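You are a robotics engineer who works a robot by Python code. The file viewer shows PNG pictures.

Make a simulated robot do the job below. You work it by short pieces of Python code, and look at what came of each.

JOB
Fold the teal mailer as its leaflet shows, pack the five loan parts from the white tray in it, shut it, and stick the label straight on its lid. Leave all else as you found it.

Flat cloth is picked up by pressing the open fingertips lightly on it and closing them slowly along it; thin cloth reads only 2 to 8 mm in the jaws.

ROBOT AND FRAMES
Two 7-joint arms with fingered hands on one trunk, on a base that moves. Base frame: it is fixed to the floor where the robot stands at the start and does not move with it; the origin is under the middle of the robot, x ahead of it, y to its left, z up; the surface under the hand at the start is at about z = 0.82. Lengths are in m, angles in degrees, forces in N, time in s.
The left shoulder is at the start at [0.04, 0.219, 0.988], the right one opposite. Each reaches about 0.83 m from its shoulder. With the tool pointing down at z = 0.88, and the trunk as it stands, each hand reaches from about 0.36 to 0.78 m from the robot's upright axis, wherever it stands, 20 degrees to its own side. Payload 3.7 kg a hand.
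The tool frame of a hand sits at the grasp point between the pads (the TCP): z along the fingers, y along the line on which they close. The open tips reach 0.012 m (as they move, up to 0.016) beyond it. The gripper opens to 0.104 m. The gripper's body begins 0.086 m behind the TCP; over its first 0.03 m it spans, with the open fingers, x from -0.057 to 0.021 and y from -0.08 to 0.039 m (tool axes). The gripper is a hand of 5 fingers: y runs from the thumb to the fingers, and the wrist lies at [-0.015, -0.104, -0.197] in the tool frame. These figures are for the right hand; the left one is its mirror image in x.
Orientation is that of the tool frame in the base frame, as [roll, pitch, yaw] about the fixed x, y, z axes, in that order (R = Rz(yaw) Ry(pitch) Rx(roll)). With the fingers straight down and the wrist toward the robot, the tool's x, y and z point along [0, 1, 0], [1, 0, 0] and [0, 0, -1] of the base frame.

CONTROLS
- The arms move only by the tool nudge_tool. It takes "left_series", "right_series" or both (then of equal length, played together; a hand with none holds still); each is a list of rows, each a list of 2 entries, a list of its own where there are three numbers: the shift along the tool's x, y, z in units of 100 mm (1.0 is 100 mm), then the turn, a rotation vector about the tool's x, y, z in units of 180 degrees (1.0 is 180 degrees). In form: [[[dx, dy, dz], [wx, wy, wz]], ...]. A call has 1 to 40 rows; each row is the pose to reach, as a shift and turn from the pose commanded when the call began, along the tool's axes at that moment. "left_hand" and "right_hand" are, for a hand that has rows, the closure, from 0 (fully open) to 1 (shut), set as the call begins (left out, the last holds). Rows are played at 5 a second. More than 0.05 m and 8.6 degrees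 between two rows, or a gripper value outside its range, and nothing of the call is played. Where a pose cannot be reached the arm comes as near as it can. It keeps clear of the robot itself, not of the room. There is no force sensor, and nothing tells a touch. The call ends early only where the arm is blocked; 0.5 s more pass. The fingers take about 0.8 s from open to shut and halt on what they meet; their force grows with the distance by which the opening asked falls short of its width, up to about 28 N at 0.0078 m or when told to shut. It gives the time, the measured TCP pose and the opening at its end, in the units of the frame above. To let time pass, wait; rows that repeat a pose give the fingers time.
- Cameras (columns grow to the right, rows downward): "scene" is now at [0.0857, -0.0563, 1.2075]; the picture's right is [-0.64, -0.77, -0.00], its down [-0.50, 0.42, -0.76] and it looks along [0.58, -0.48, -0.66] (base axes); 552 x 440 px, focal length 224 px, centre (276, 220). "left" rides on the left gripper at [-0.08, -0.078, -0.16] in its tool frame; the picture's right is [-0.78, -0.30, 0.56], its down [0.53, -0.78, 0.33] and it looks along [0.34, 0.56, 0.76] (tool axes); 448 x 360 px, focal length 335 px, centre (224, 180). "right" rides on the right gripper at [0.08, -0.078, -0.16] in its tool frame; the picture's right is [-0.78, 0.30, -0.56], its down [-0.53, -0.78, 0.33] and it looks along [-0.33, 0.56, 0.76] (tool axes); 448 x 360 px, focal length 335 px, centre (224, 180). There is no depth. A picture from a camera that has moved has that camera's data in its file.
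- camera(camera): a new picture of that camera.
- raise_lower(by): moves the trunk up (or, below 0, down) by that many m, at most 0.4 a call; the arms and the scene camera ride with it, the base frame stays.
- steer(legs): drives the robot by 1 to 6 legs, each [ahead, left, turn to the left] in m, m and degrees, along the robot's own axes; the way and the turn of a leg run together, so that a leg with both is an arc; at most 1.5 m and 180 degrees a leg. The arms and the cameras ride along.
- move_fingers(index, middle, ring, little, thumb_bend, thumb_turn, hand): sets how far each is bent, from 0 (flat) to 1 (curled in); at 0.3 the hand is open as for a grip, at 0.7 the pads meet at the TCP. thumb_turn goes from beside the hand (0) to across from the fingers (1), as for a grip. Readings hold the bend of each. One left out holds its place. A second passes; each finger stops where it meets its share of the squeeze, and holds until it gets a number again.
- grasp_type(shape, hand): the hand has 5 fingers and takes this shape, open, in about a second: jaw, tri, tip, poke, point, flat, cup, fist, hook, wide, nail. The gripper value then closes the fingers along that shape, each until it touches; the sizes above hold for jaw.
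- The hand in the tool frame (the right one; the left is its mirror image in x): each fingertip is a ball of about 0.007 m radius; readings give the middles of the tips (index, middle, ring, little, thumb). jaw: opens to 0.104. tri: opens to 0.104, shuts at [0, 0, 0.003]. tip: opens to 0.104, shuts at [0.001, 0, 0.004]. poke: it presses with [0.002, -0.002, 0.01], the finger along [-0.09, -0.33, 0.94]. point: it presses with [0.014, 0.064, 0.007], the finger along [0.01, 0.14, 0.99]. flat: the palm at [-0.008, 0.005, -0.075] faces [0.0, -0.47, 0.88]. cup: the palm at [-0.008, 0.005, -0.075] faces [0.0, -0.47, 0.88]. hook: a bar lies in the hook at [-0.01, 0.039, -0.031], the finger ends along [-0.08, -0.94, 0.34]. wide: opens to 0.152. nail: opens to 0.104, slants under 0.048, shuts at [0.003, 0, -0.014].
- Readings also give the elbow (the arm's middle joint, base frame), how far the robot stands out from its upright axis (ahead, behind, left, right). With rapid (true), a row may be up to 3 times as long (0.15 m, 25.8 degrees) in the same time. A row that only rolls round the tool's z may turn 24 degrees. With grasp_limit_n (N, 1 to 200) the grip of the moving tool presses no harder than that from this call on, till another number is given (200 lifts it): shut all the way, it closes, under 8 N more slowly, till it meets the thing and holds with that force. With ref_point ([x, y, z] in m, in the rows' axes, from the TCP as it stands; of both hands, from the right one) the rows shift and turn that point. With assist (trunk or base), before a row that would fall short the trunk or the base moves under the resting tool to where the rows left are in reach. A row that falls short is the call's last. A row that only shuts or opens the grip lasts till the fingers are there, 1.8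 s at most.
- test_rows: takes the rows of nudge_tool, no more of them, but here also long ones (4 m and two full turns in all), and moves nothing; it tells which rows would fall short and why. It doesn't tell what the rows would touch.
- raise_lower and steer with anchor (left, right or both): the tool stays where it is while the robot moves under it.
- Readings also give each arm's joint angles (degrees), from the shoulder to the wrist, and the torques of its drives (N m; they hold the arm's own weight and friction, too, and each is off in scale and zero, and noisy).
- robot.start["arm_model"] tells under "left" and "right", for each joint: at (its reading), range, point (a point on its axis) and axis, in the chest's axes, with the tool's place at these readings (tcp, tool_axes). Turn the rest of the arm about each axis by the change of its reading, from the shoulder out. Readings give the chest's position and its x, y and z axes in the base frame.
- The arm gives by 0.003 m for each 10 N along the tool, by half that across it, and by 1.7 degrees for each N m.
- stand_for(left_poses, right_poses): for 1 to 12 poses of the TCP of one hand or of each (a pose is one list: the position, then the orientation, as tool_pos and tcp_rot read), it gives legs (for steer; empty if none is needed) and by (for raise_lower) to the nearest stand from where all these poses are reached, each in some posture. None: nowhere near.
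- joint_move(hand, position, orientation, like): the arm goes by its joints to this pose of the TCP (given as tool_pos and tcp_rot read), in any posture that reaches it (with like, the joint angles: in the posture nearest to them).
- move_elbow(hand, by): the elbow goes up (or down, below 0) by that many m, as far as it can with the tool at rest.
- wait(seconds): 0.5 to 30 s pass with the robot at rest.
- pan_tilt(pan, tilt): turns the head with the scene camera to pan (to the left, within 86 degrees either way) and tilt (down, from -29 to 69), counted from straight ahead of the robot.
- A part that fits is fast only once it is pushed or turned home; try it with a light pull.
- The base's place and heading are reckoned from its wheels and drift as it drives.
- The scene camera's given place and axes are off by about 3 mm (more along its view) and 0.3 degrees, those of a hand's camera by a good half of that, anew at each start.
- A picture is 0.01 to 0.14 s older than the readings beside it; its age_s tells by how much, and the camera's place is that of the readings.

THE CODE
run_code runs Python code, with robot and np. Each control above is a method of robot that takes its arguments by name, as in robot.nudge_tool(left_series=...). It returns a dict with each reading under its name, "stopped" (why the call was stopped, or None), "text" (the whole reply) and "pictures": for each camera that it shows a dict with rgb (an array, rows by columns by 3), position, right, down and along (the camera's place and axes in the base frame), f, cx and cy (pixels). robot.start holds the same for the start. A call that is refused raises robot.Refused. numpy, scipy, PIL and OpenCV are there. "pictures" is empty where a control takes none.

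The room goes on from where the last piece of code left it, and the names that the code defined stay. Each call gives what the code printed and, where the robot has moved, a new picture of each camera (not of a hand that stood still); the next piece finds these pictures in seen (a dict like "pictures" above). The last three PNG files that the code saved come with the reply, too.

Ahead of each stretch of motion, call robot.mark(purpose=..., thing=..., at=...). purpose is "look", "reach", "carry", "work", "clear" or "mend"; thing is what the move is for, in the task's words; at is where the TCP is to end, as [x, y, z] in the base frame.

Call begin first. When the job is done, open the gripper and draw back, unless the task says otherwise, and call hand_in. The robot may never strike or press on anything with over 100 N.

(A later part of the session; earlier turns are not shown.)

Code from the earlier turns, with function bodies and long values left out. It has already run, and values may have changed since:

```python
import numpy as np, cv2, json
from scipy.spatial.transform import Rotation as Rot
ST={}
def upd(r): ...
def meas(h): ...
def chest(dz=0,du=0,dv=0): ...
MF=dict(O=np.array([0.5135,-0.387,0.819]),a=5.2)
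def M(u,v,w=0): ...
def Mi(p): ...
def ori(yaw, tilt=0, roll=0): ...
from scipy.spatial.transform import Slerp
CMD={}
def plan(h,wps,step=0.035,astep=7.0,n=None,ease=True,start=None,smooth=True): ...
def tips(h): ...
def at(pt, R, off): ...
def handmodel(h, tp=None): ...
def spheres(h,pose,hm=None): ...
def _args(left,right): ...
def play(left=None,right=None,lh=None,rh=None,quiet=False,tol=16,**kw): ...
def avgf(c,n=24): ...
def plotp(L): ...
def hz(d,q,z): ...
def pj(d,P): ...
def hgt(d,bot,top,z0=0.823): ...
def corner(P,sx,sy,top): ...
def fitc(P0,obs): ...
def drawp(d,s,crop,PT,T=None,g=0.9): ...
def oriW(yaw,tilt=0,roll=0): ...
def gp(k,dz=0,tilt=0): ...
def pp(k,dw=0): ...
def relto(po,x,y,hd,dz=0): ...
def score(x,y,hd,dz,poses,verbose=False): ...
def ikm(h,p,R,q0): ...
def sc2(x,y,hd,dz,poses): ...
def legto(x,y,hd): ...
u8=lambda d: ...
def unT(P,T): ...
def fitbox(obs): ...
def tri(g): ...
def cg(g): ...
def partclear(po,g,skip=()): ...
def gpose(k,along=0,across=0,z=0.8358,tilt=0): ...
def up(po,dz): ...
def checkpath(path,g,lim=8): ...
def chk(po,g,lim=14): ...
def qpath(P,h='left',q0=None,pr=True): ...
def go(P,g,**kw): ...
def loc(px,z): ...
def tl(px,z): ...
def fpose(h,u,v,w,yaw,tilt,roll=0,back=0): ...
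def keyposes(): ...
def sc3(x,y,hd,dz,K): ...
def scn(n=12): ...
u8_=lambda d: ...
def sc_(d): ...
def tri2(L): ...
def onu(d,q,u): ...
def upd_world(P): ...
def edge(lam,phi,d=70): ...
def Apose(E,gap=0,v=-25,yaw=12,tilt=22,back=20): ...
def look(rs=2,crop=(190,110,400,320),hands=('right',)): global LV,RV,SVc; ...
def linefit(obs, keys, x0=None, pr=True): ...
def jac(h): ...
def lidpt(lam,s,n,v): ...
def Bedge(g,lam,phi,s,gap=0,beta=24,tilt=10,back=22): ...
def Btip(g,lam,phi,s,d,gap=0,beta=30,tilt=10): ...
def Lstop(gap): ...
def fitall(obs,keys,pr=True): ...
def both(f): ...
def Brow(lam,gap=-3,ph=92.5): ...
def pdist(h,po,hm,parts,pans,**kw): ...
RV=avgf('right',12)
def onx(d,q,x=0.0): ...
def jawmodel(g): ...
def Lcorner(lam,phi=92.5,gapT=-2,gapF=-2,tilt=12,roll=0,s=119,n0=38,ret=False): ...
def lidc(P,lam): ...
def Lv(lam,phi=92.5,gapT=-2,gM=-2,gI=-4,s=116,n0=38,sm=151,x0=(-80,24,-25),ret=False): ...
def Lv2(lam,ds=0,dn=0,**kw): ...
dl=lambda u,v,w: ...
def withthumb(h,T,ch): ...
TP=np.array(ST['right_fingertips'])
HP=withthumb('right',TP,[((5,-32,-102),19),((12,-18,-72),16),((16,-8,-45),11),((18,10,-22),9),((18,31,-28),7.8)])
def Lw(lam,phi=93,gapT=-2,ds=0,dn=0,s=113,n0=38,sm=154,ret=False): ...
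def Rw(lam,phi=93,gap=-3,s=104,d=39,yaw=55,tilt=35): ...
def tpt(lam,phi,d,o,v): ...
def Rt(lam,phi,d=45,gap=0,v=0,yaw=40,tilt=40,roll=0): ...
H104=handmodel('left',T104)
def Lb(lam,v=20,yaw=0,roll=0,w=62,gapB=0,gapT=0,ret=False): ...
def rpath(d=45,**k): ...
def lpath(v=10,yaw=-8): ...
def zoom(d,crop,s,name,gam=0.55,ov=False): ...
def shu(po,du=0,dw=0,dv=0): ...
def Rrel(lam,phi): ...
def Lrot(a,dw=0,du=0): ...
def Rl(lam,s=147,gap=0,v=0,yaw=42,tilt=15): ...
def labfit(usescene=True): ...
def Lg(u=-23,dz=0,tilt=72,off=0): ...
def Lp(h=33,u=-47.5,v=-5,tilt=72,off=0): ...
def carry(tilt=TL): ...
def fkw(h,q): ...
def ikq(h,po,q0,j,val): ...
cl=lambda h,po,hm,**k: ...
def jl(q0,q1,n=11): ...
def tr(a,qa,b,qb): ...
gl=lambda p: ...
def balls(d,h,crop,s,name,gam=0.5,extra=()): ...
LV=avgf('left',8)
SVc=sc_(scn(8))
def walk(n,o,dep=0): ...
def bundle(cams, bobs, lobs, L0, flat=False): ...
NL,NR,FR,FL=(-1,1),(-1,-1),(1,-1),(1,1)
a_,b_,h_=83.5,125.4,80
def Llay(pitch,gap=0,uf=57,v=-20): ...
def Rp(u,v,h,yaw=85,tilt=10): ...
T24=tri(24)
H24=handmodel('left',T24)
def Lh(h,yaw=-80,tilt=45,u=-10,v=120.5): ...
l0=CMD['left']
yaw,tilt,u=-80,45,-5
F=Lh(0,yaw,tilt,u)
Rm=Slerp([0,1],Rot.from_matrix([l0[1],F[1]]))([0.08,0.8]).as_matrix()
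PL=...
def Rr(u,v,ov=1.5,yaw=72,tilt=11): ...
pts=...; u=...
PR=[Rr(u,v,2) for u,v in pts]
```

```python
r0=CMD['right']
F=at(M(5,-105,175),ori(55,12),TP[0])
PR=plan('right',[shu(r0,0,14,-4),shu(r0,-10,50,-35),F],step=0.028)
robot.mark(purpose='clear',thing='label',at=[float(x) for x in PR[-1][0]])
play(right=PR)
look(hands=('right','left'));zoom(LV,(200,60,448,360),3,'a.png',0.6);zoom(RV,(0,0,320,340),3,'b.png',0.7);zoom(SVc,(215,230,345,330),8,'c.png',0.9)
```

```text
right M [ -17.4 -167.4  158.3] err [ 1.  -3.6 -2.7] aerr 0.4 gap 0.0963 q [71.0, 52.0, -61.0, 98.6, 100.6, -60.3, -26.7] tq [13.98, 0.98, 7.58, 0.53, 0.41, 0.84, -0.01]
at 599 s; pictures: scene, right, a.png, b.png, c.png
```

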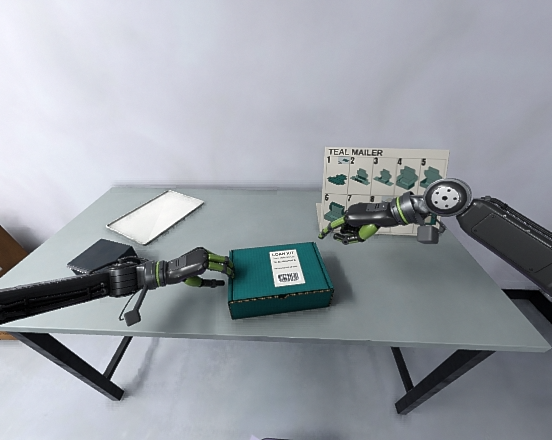

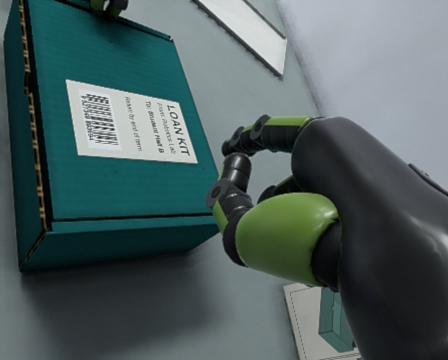

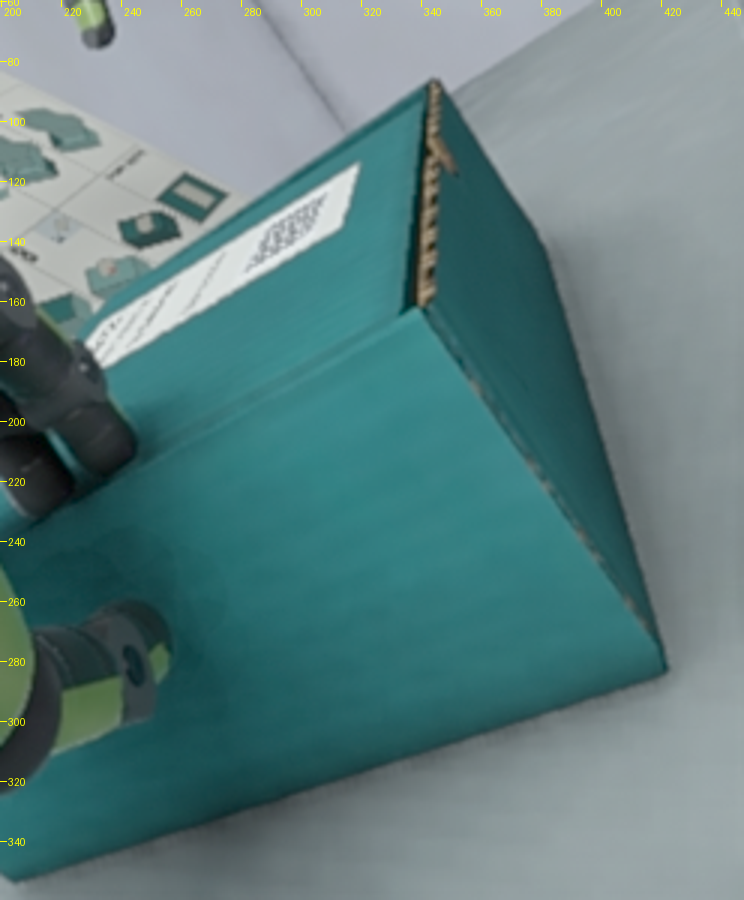

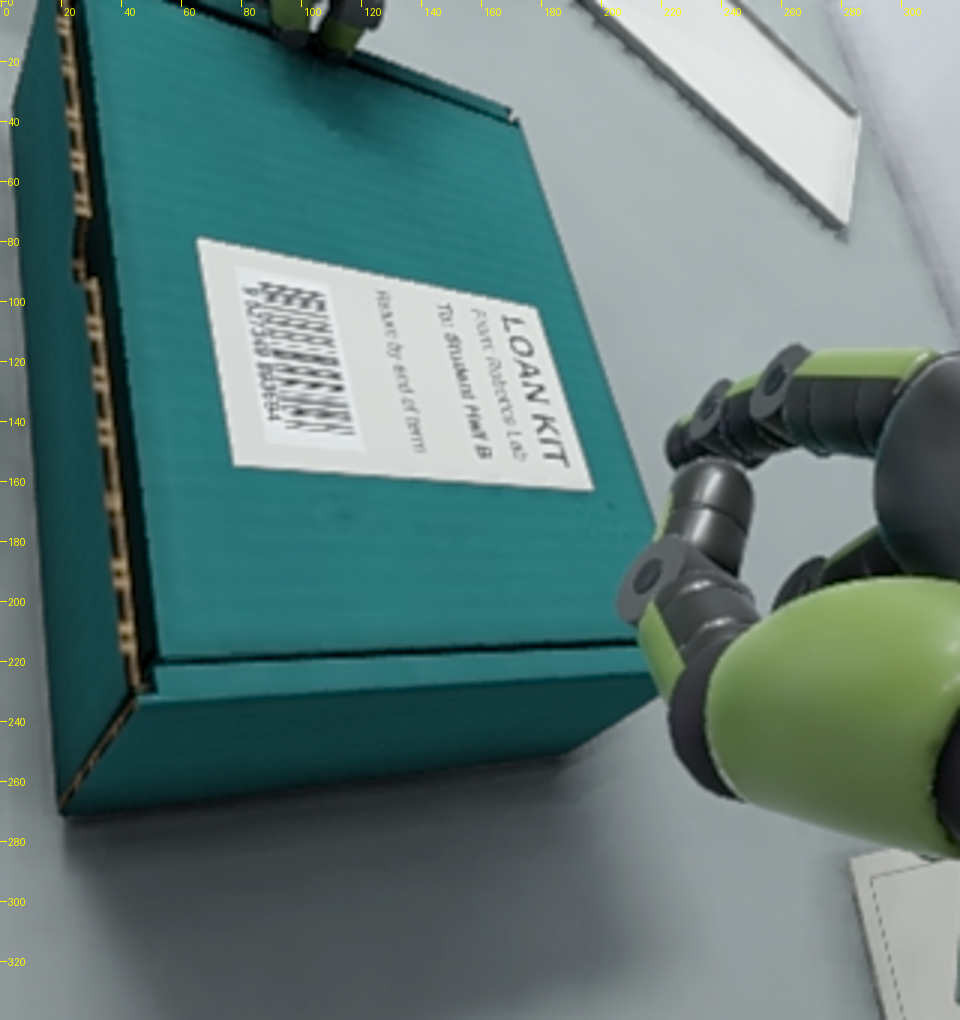

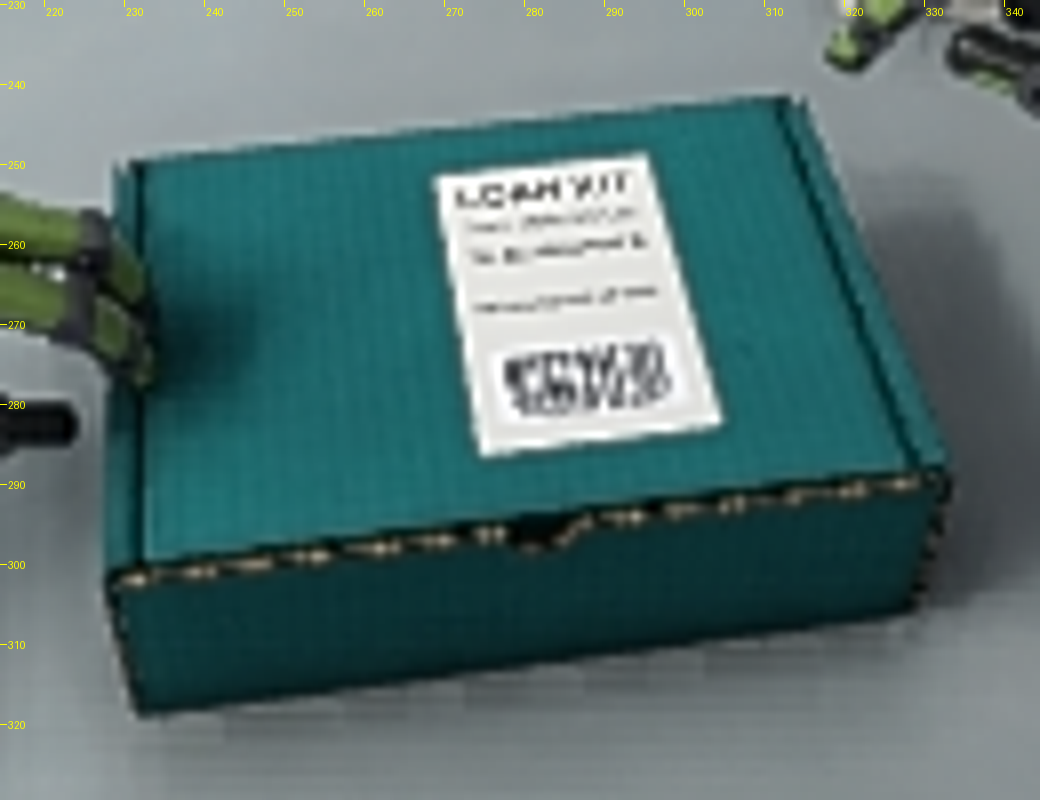

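```python
bobs=[('r',(a_,b_,h_),(170,35)),('r',(-a_,-b_,h_),(44,232)),('r',(-a_,-b_,0),(19.5,271)),('r',(a_,-b_,0),(187,251)),('r',(-a_,b_,0),(4,36)),('r',(-82,0,h_),(29,82)),('r',(-82,99,h_),(-82,-99,h_),(42,200)),('r',(-a_,-b_,h_),(a_,-b_,h_),(210,224)),('r',(-a_,b_,h_),(a_,b_,h_),(130,17)),
('s',(-a_,b_,0),(231.7,319.2)),('s',(-a_,b_,h_),(227.5,302.8)),('s',(a_,b_,h_),(228.7,250.3)),('s',(-a_,-b_,h_),(333.5,289)),('s',(-a_,-b_,0),(329,306))]
lobs=[('r',NR,(77,154.5)),('r',FR,(197.7,163)),('r',FL,(178,102.3)),('r',NL,(65,78.3)),
('s',FL,(268.4,251.4)),('s',NR,(304.7,282.5)),('s',NL,(274.4,286.8)),('s',FR,(295.3,248.7))]
XB,Lm,C=bundle(dict(r=RV,s=SVc),bobs,lobs,[0,-20,81,0,0,0],flat=True)
MF['O']=MF['O']+np.array([XB[0],XB[1],0])/1000;MF['a']+=XB[2]
print('lid back edge',Mi(hz(C['r'],(200,118),0.901)).round(1),Mi(hz(C['r'],(217,172),0.901)).round(1),'front',Mi(hz(C['r'],(52,219),0.901)).round(1))
def Rb(u,w,v=25,yaw=58,tilt=2): return at(M(u,v,w),ori(yaw,tilt),TP[0])
for yaw,tilt in[(58,2),(68,2),(50,-5)]:
    print(yaw,tilt,cl('right',Rb(91,72,25,yaw,tilt),HP,lim=14,other=spheres('left',meas('left'),H24)),ikm('right',*Rb(102,72,25,yaw,tilt),ST['right_joint angles']))
```

```text
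box [-0.   0.7 -0.2] label c [  2.  -25.1  80.8] rpy [-0.  -0.3  0.7] size [115.8  75.9]
[ 2.1  0.1  0.   1.3 -2.7 -0.5  1.  -1.7 -2.2  3.1  2.  -0.8  0.9  1.  -1.2 -0.1  2.  -0.4 -0.5  0.3 -0.6 -0.6 -0.6 -1.   1.3  0.3 -0.5 -0.2  0.3  0.3 -0.  -0.6 -1.3  0.7  0.3  1.  -0.8  0.9 -1.1 -0.4 -0.2 -0.1  0.8
  1.2 -1.9  0.1  0.1  0.1 -0.8  0.6 -0.6  0.3 -0.6 -0.1 -0.7 -1.  -0.1 -0.8]
corners NL NR FR FL [array([-56.3,  12.1,  80.5]), array([-55.4, -63.7,  80.6]), array([ 60.4, -62.4,  81.1]), array([59.5, 13.5, 81. ])]
lid back edge [83.9 -2.3 81. ] [ 83.1 -70.8  81. ] front [ -78.2 -116.2   81. ]
58 2 idx-B 0, th-B 12, idx-lid 0, thp-lid 1, th-lid 2 (array([ 78.78393956,  19.74534355, -80.47444943,  67.57615054,  95.11206061, -55.48640606, -27.62193293]), np.float64(0.00021436677913077575), np.float64(42.74534355382269), np.int64(2))
68 2 idx-B 1, thp-B 8, th-B 8, idx-lid 1, thp-lid 1, th-lid 2 (array([ 76.33899209,  14.19449658, -72.29097341,  55.48563461,  98.01389857, -64.94054998, -45.93008403]), np.float64(0.00015828915316576063), np.float64(37.19449658293597), np.int64(2))
50 -5 idx-B 1, idx-lid 1, thp-lid 7, th-lid 8 (array([ 80.9476674 ,  17.62962599, -81.00479059,  70.0431849 ,  85.72317453, -61.28281756, -11.19185401]), np.float64(0.00012360791918683846), np.float64(40.62962599259214), np.int64(2))
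at 599 s; pictures: none, as the robot has not moved
```

```python
k=dict(v=48,yaw=50,tilt=-5)
PR=plan('right',[Rb(75,135,-10,52,2),Rb(103,98,**k),Rb(102,76,**k)],step=0.028)+[Rb(u,75.5,**k) for u in(95,89,85,83)]
print(len(PR),[cl('right',po,HP,lim=5,other=spheres('left',meas('left'),H24)) for po in PR])
robot.mark(purpose='mend',thing="mailer's back wall",at=[float(x) for x in PR[-1][0]])
play(right=PR)
print(tips('right').round(1)[0])
look(hands=('right','left'));zoom(LV,(200,60,448,360),3,'a.png',0.6);zoom(RV,(0,0,448,360),2,'b.png',0.7);zoom(SVc,(215,230,345,330),8,'c.png',0.9)
```

```text
13 ['', '', '', '', '', '', '', '', '', 'idx-B 5', 'idx-B -1, idx-lid -0', 'idx-B -5, idx-lid -3', 'idx-B -7, idx-lid -4']
right M [ 56.  -12.9  78.3] err [ 2.3 -3.2 -1.8] aerr 0.7 gap 0.0 q [78.2, 17.5, -77.6, 76.3, 78.9, -63.8, -4.2] tq [16.89, -1.05, 6.71, 2.03, 0.55, 0.26, -0.04]
[89.  44.8 73.7]
at 602 s; pictures: scene, right, a.png, b.png, c.png
```

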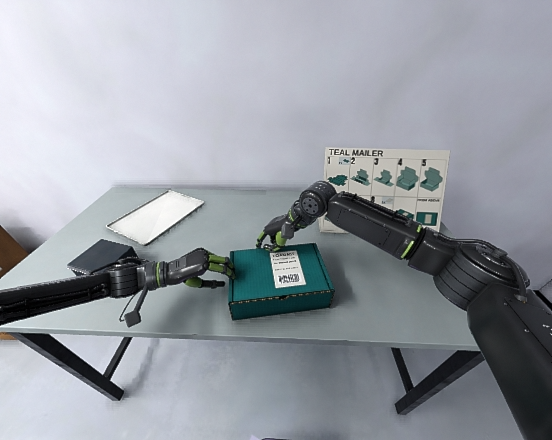

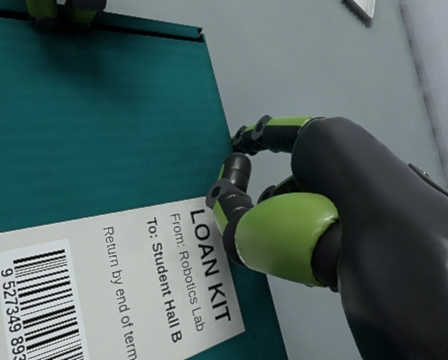

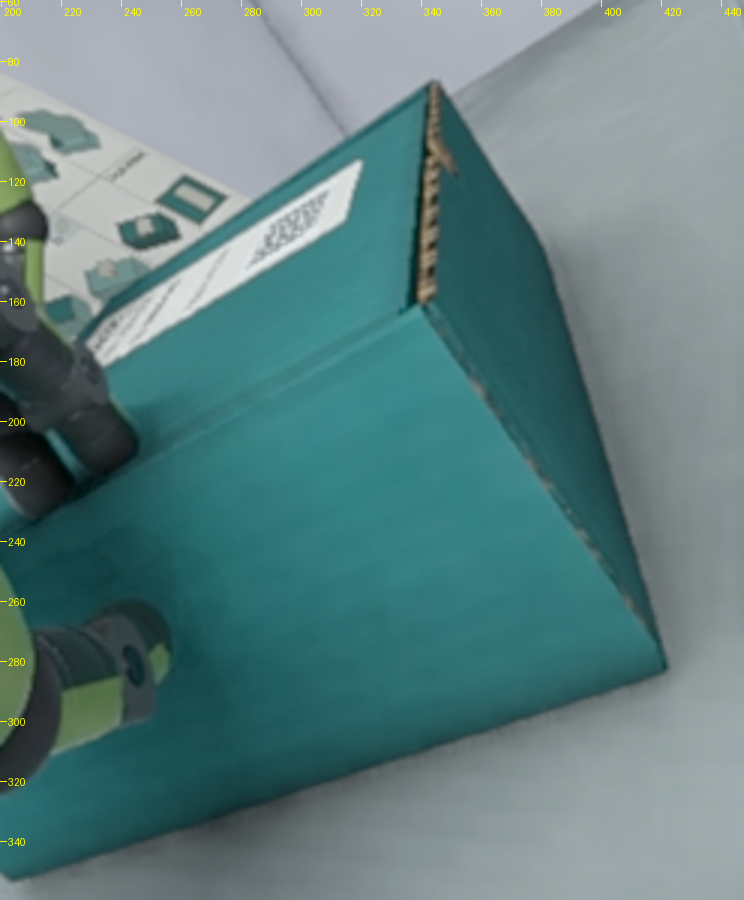

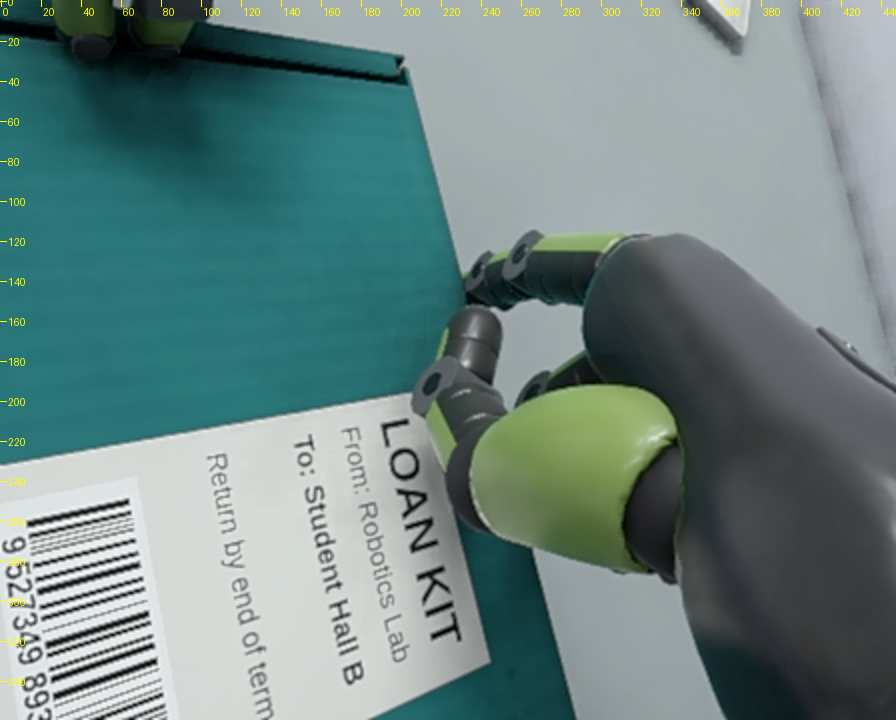

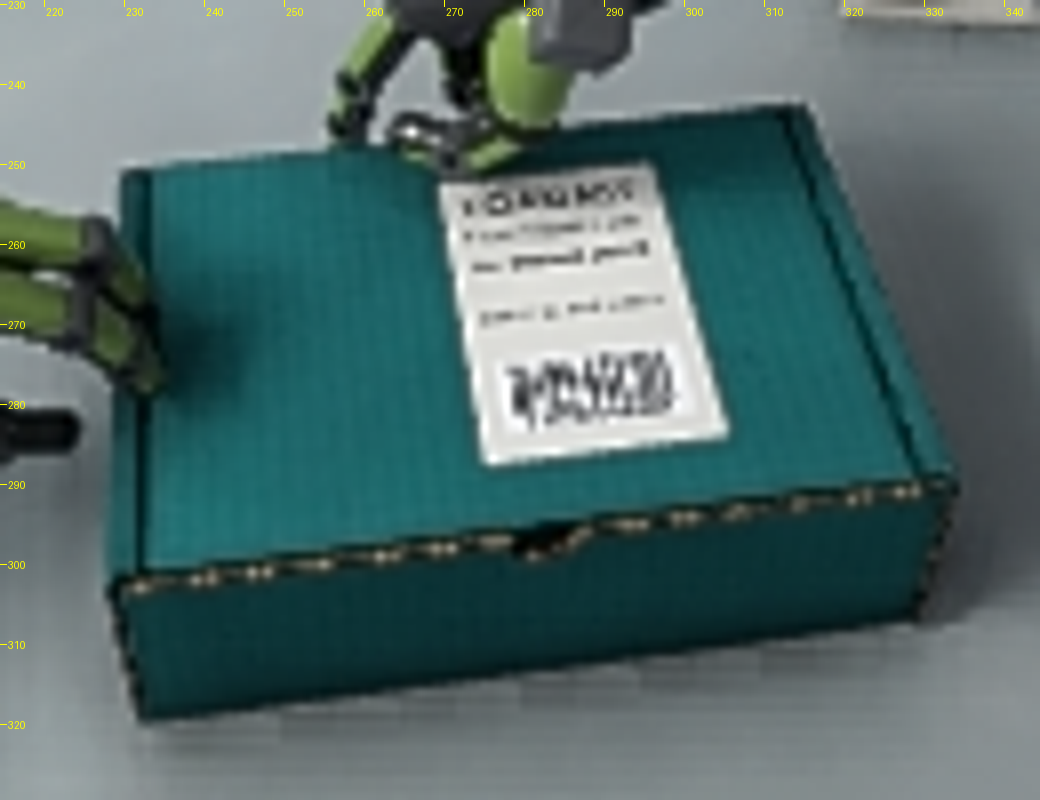

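```python
r0=CMD['right'];l0=CMD['left']
Fr=at(M(-20,-190,220),ori(40,15),TP[0])
PR=plan('right',[shu(r0,16,6),shu(r0,17,42,-12),at(M(55,-70,185),ori(46,5),TP[0]),Fr],step=0.035)
Fl=(M(-55,235,185),ori(-60,42))
PL=plan('left',[shu(l0,0,18,2),shu(l0,-5,55,25),Fl],step=0.03)
print(set(cl('right',po,HP,lim=12) for po in PR[1:]),set(cl('left',po,H104,lim=12) for po in PL[1:]))
robot.mark(purpose='clear',thing='mailer',at=[float(x) for x in PR[-1][0]])
play(left=PL,right=PR,lh=0.0)
r=robot.grasp_type(shape='jaw',hand='right');upd(r)
print(ST['left_finger_gap'],ST['right_finger_gap'])
look(hands=('right','left'));zoom(LV,(0,0,448,360),2,'a.png',0.6);zoom(RV,(0,0,448,360),2,'b.png',0.7);zoom(SVc,(215,230,345,330),8,'c.png',0.9)
```

```text
{''} {''}
left M [-55.  234.3 184.2] err [ 0.  -0.7 -0.8] aerr 0.4 gap 0.0986 q [94.0, 99.9, -106.2, 129.0, -15.8, 18.9, 94.5] tq [2.68, -0.1, 7.14, 2.32, 0.36, -0.09, -0.12]
right M [ -57.3 -241.4  202.1] err [-0.1 -1.1 -0.7] aerr 0.3 gap 0.0 q [70.1, 68.9, -56.5, 109.1, 100.5, -55.8, -15.4] tq [11.35, 2.92, 7.47, 0.17, 0.11, 1.06, 0.08]
0.0986 0.0954
at 606 s; pictures: scene, right, left, a.png, b.png, c.png
```

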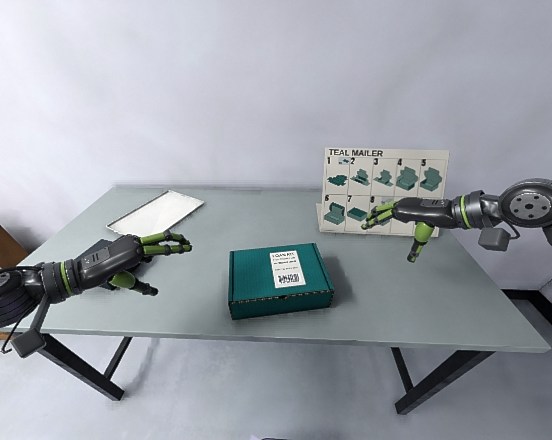

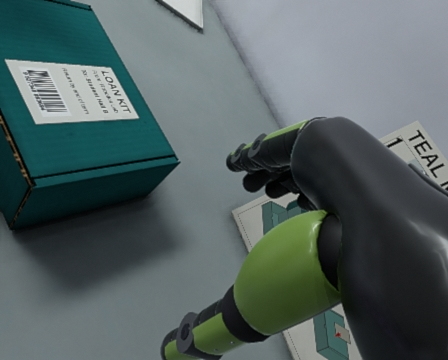

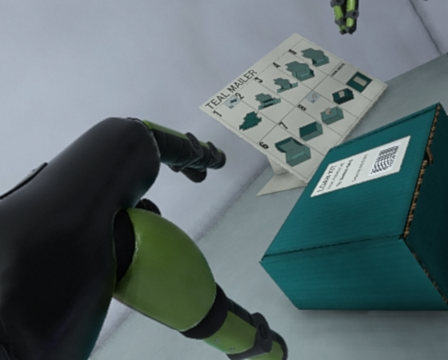

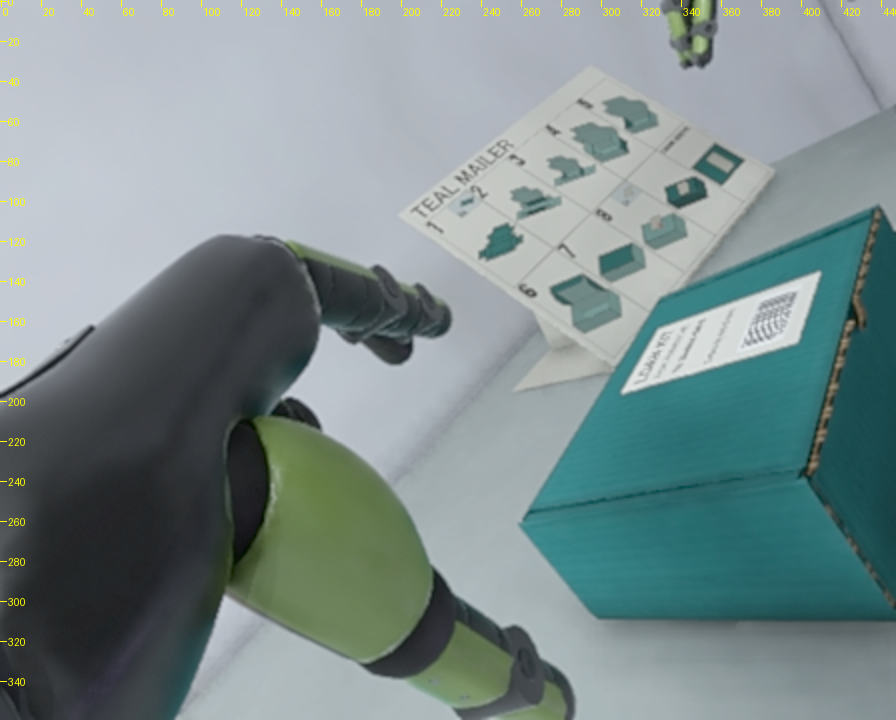

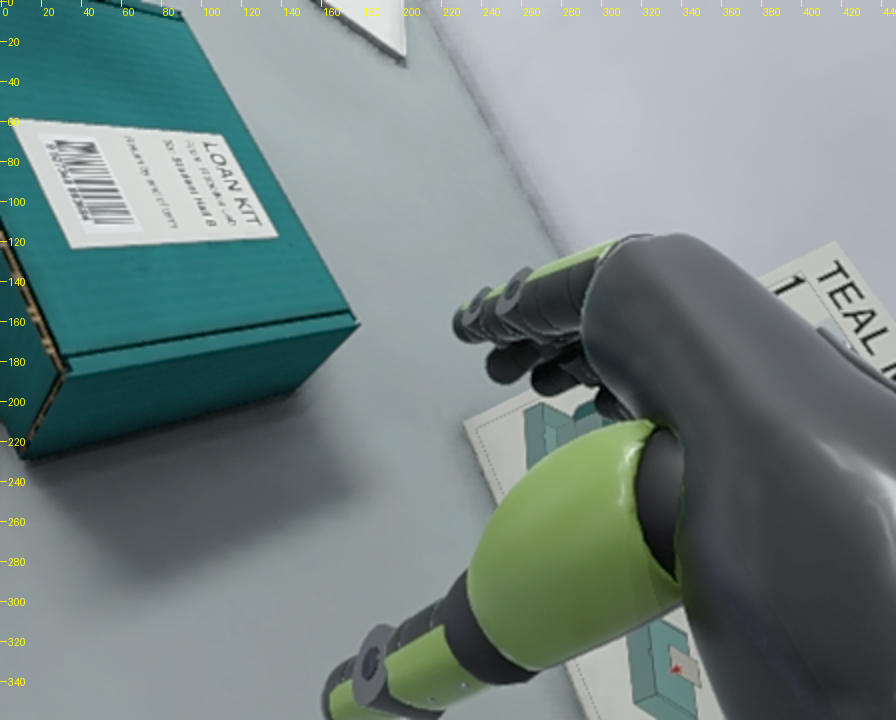

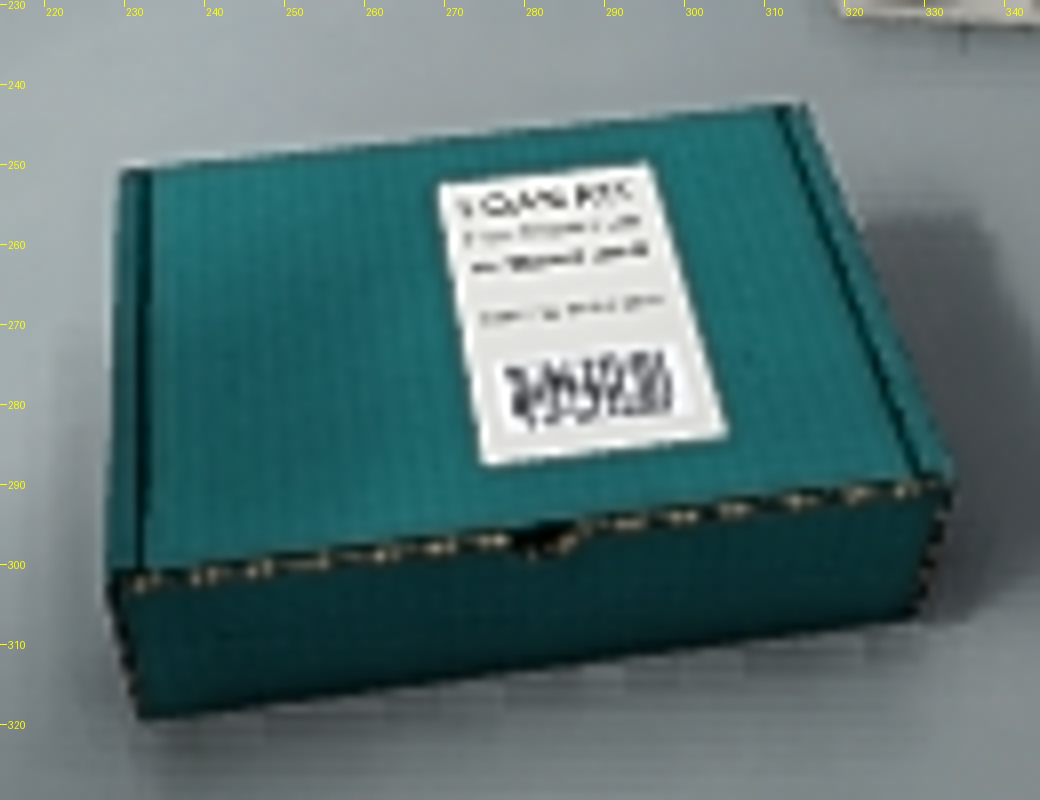

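```python
A0=RV['rgb'].copy();B0=LV['rgb'].copy()
r=robot.wait(seconds=8);upd(r)
RV=avgf('right',8);LV=avgf('left',8);SVc=sc_(scn(8))
import cv2
for n,a,b,(x0,y0,x1,y1) in(('label r',A0,RV['rgb'],(10,55,140,128)),('box r',A0,RV['rgb'],(5,165,185,232)),('label l',B0,LV['rgb'],(305,130,415,200))):
    print(n,cv2.phaseCorrelate(a[y0:y1,x0:x1].mean(2).astype('float32'),b[y0:y1,x0:x1].mean(2).astype('float32')))
S0=robot.start['pictures']['scene'];S0={k:(np.array(v) if k in('position','right','down','along') else v) for k,v in S0.items()}
zoom(S0,(0,0,552,440),2,'a.png',0.9);zoom(SVc,(0,120,552,360),2,'b.png',0.9)
```

```text
label r ((0.47107915213319984, 0.532001965354354), 0.9703965389110424)
box r ((-0.052997109482973315, 0.024147892183982833), 1.0247798560578145)
label l ((-0.015569404628315908, 0.031708291742191363), 0.9956221983388618)
at 614 s; pictures: scene, right, a.png, b.png
```

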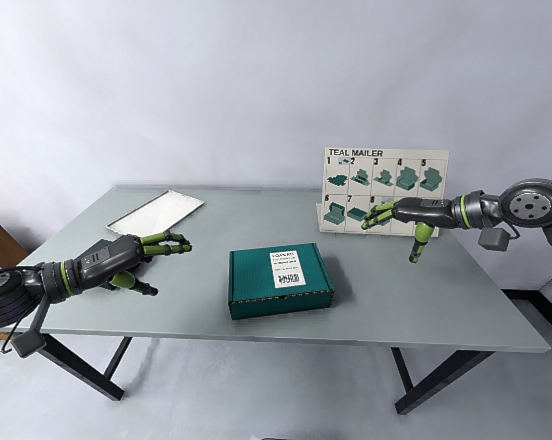

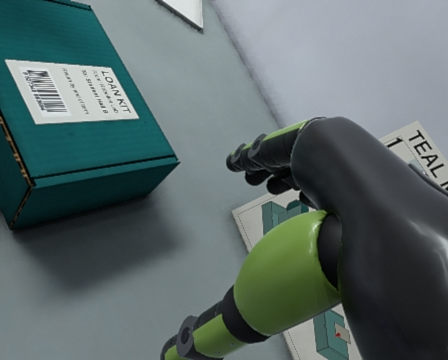

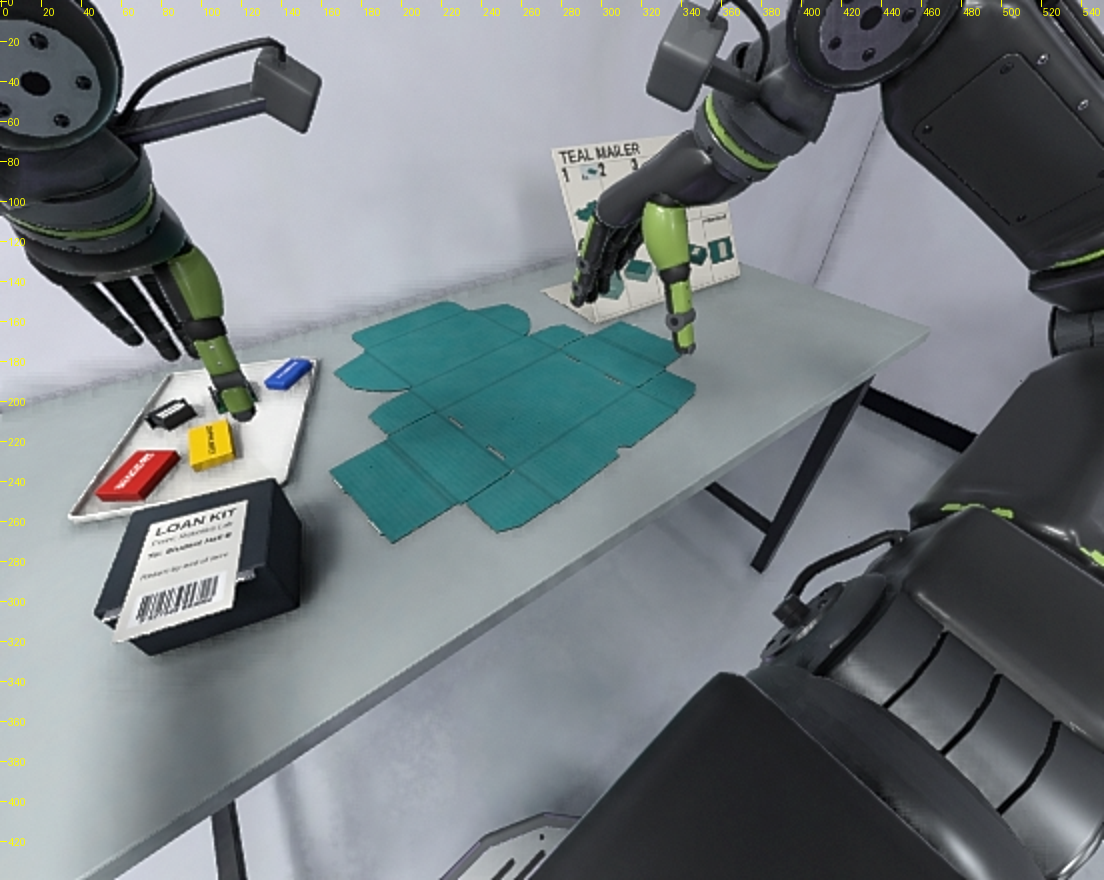

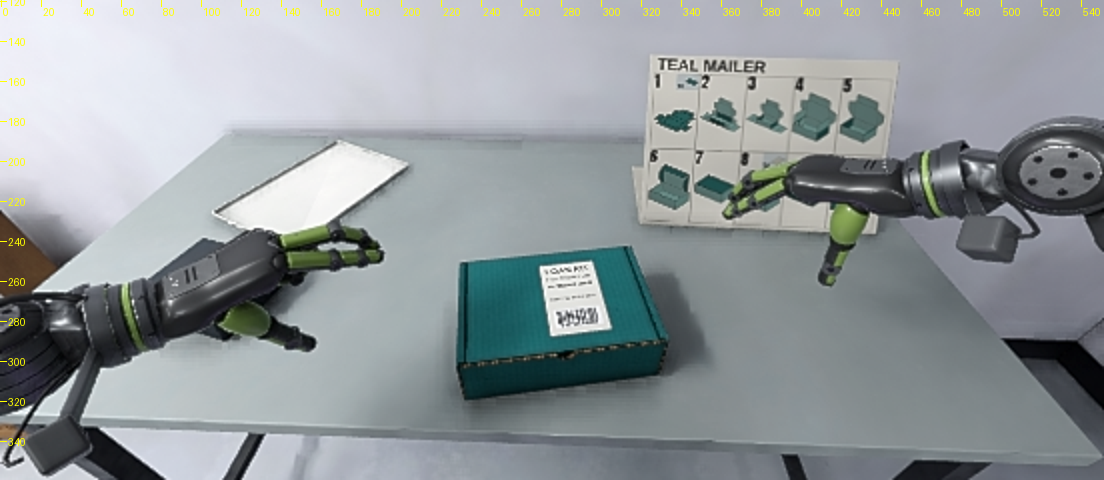

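```python
st=dict(tabFR=hz(S0,(464,165),.82),trNL=hz(S0,(34,259),.832),trFR=hz(S0,(160,179),.832),dispNR=hz(S0,(150,304),.82),lfL=hz(S0,(297,161),.82),lfR=hz(S0,(369.5,138),.82))
nw=dict(tabFR=hz(SVc,(551,348),.82),trNL=hz(SVc,(106,225.5),.832),trFR=hz(SVc,(205,202),.832),dispNR=hz(SVc,(112,289),.82),lfL=hz(SVc,(319,231),.82),lfR=hz(SVc,(438,235.5),.82))
ks=['tabFR','trNL','trFR','dispNR'];A=np.array([nw[k][:2] for k in ks]);B=np.array([st[k][:2] for k in ks])
U,_,Vt=np.linalg.svd((B-B.mean(0)).T@(A-A.mean(0)));R2=U@Vt
for k in st: print(k,((R2@(nw[k][:2]-A.mean(0))+B.mean(0)-st[k][:2])*1000).round(0))
```

```text
tabFR [ -7. -23.]
trNL [11. 16.]
trFR [-1.  3.]
dispNR [-3.  5.]
lfL [-10. -10.]
lfR [  3. -23.]
at 614 s; pictures: none, as the robot has not moved
```

Request:
hand_in()

```text
Handed in.
```

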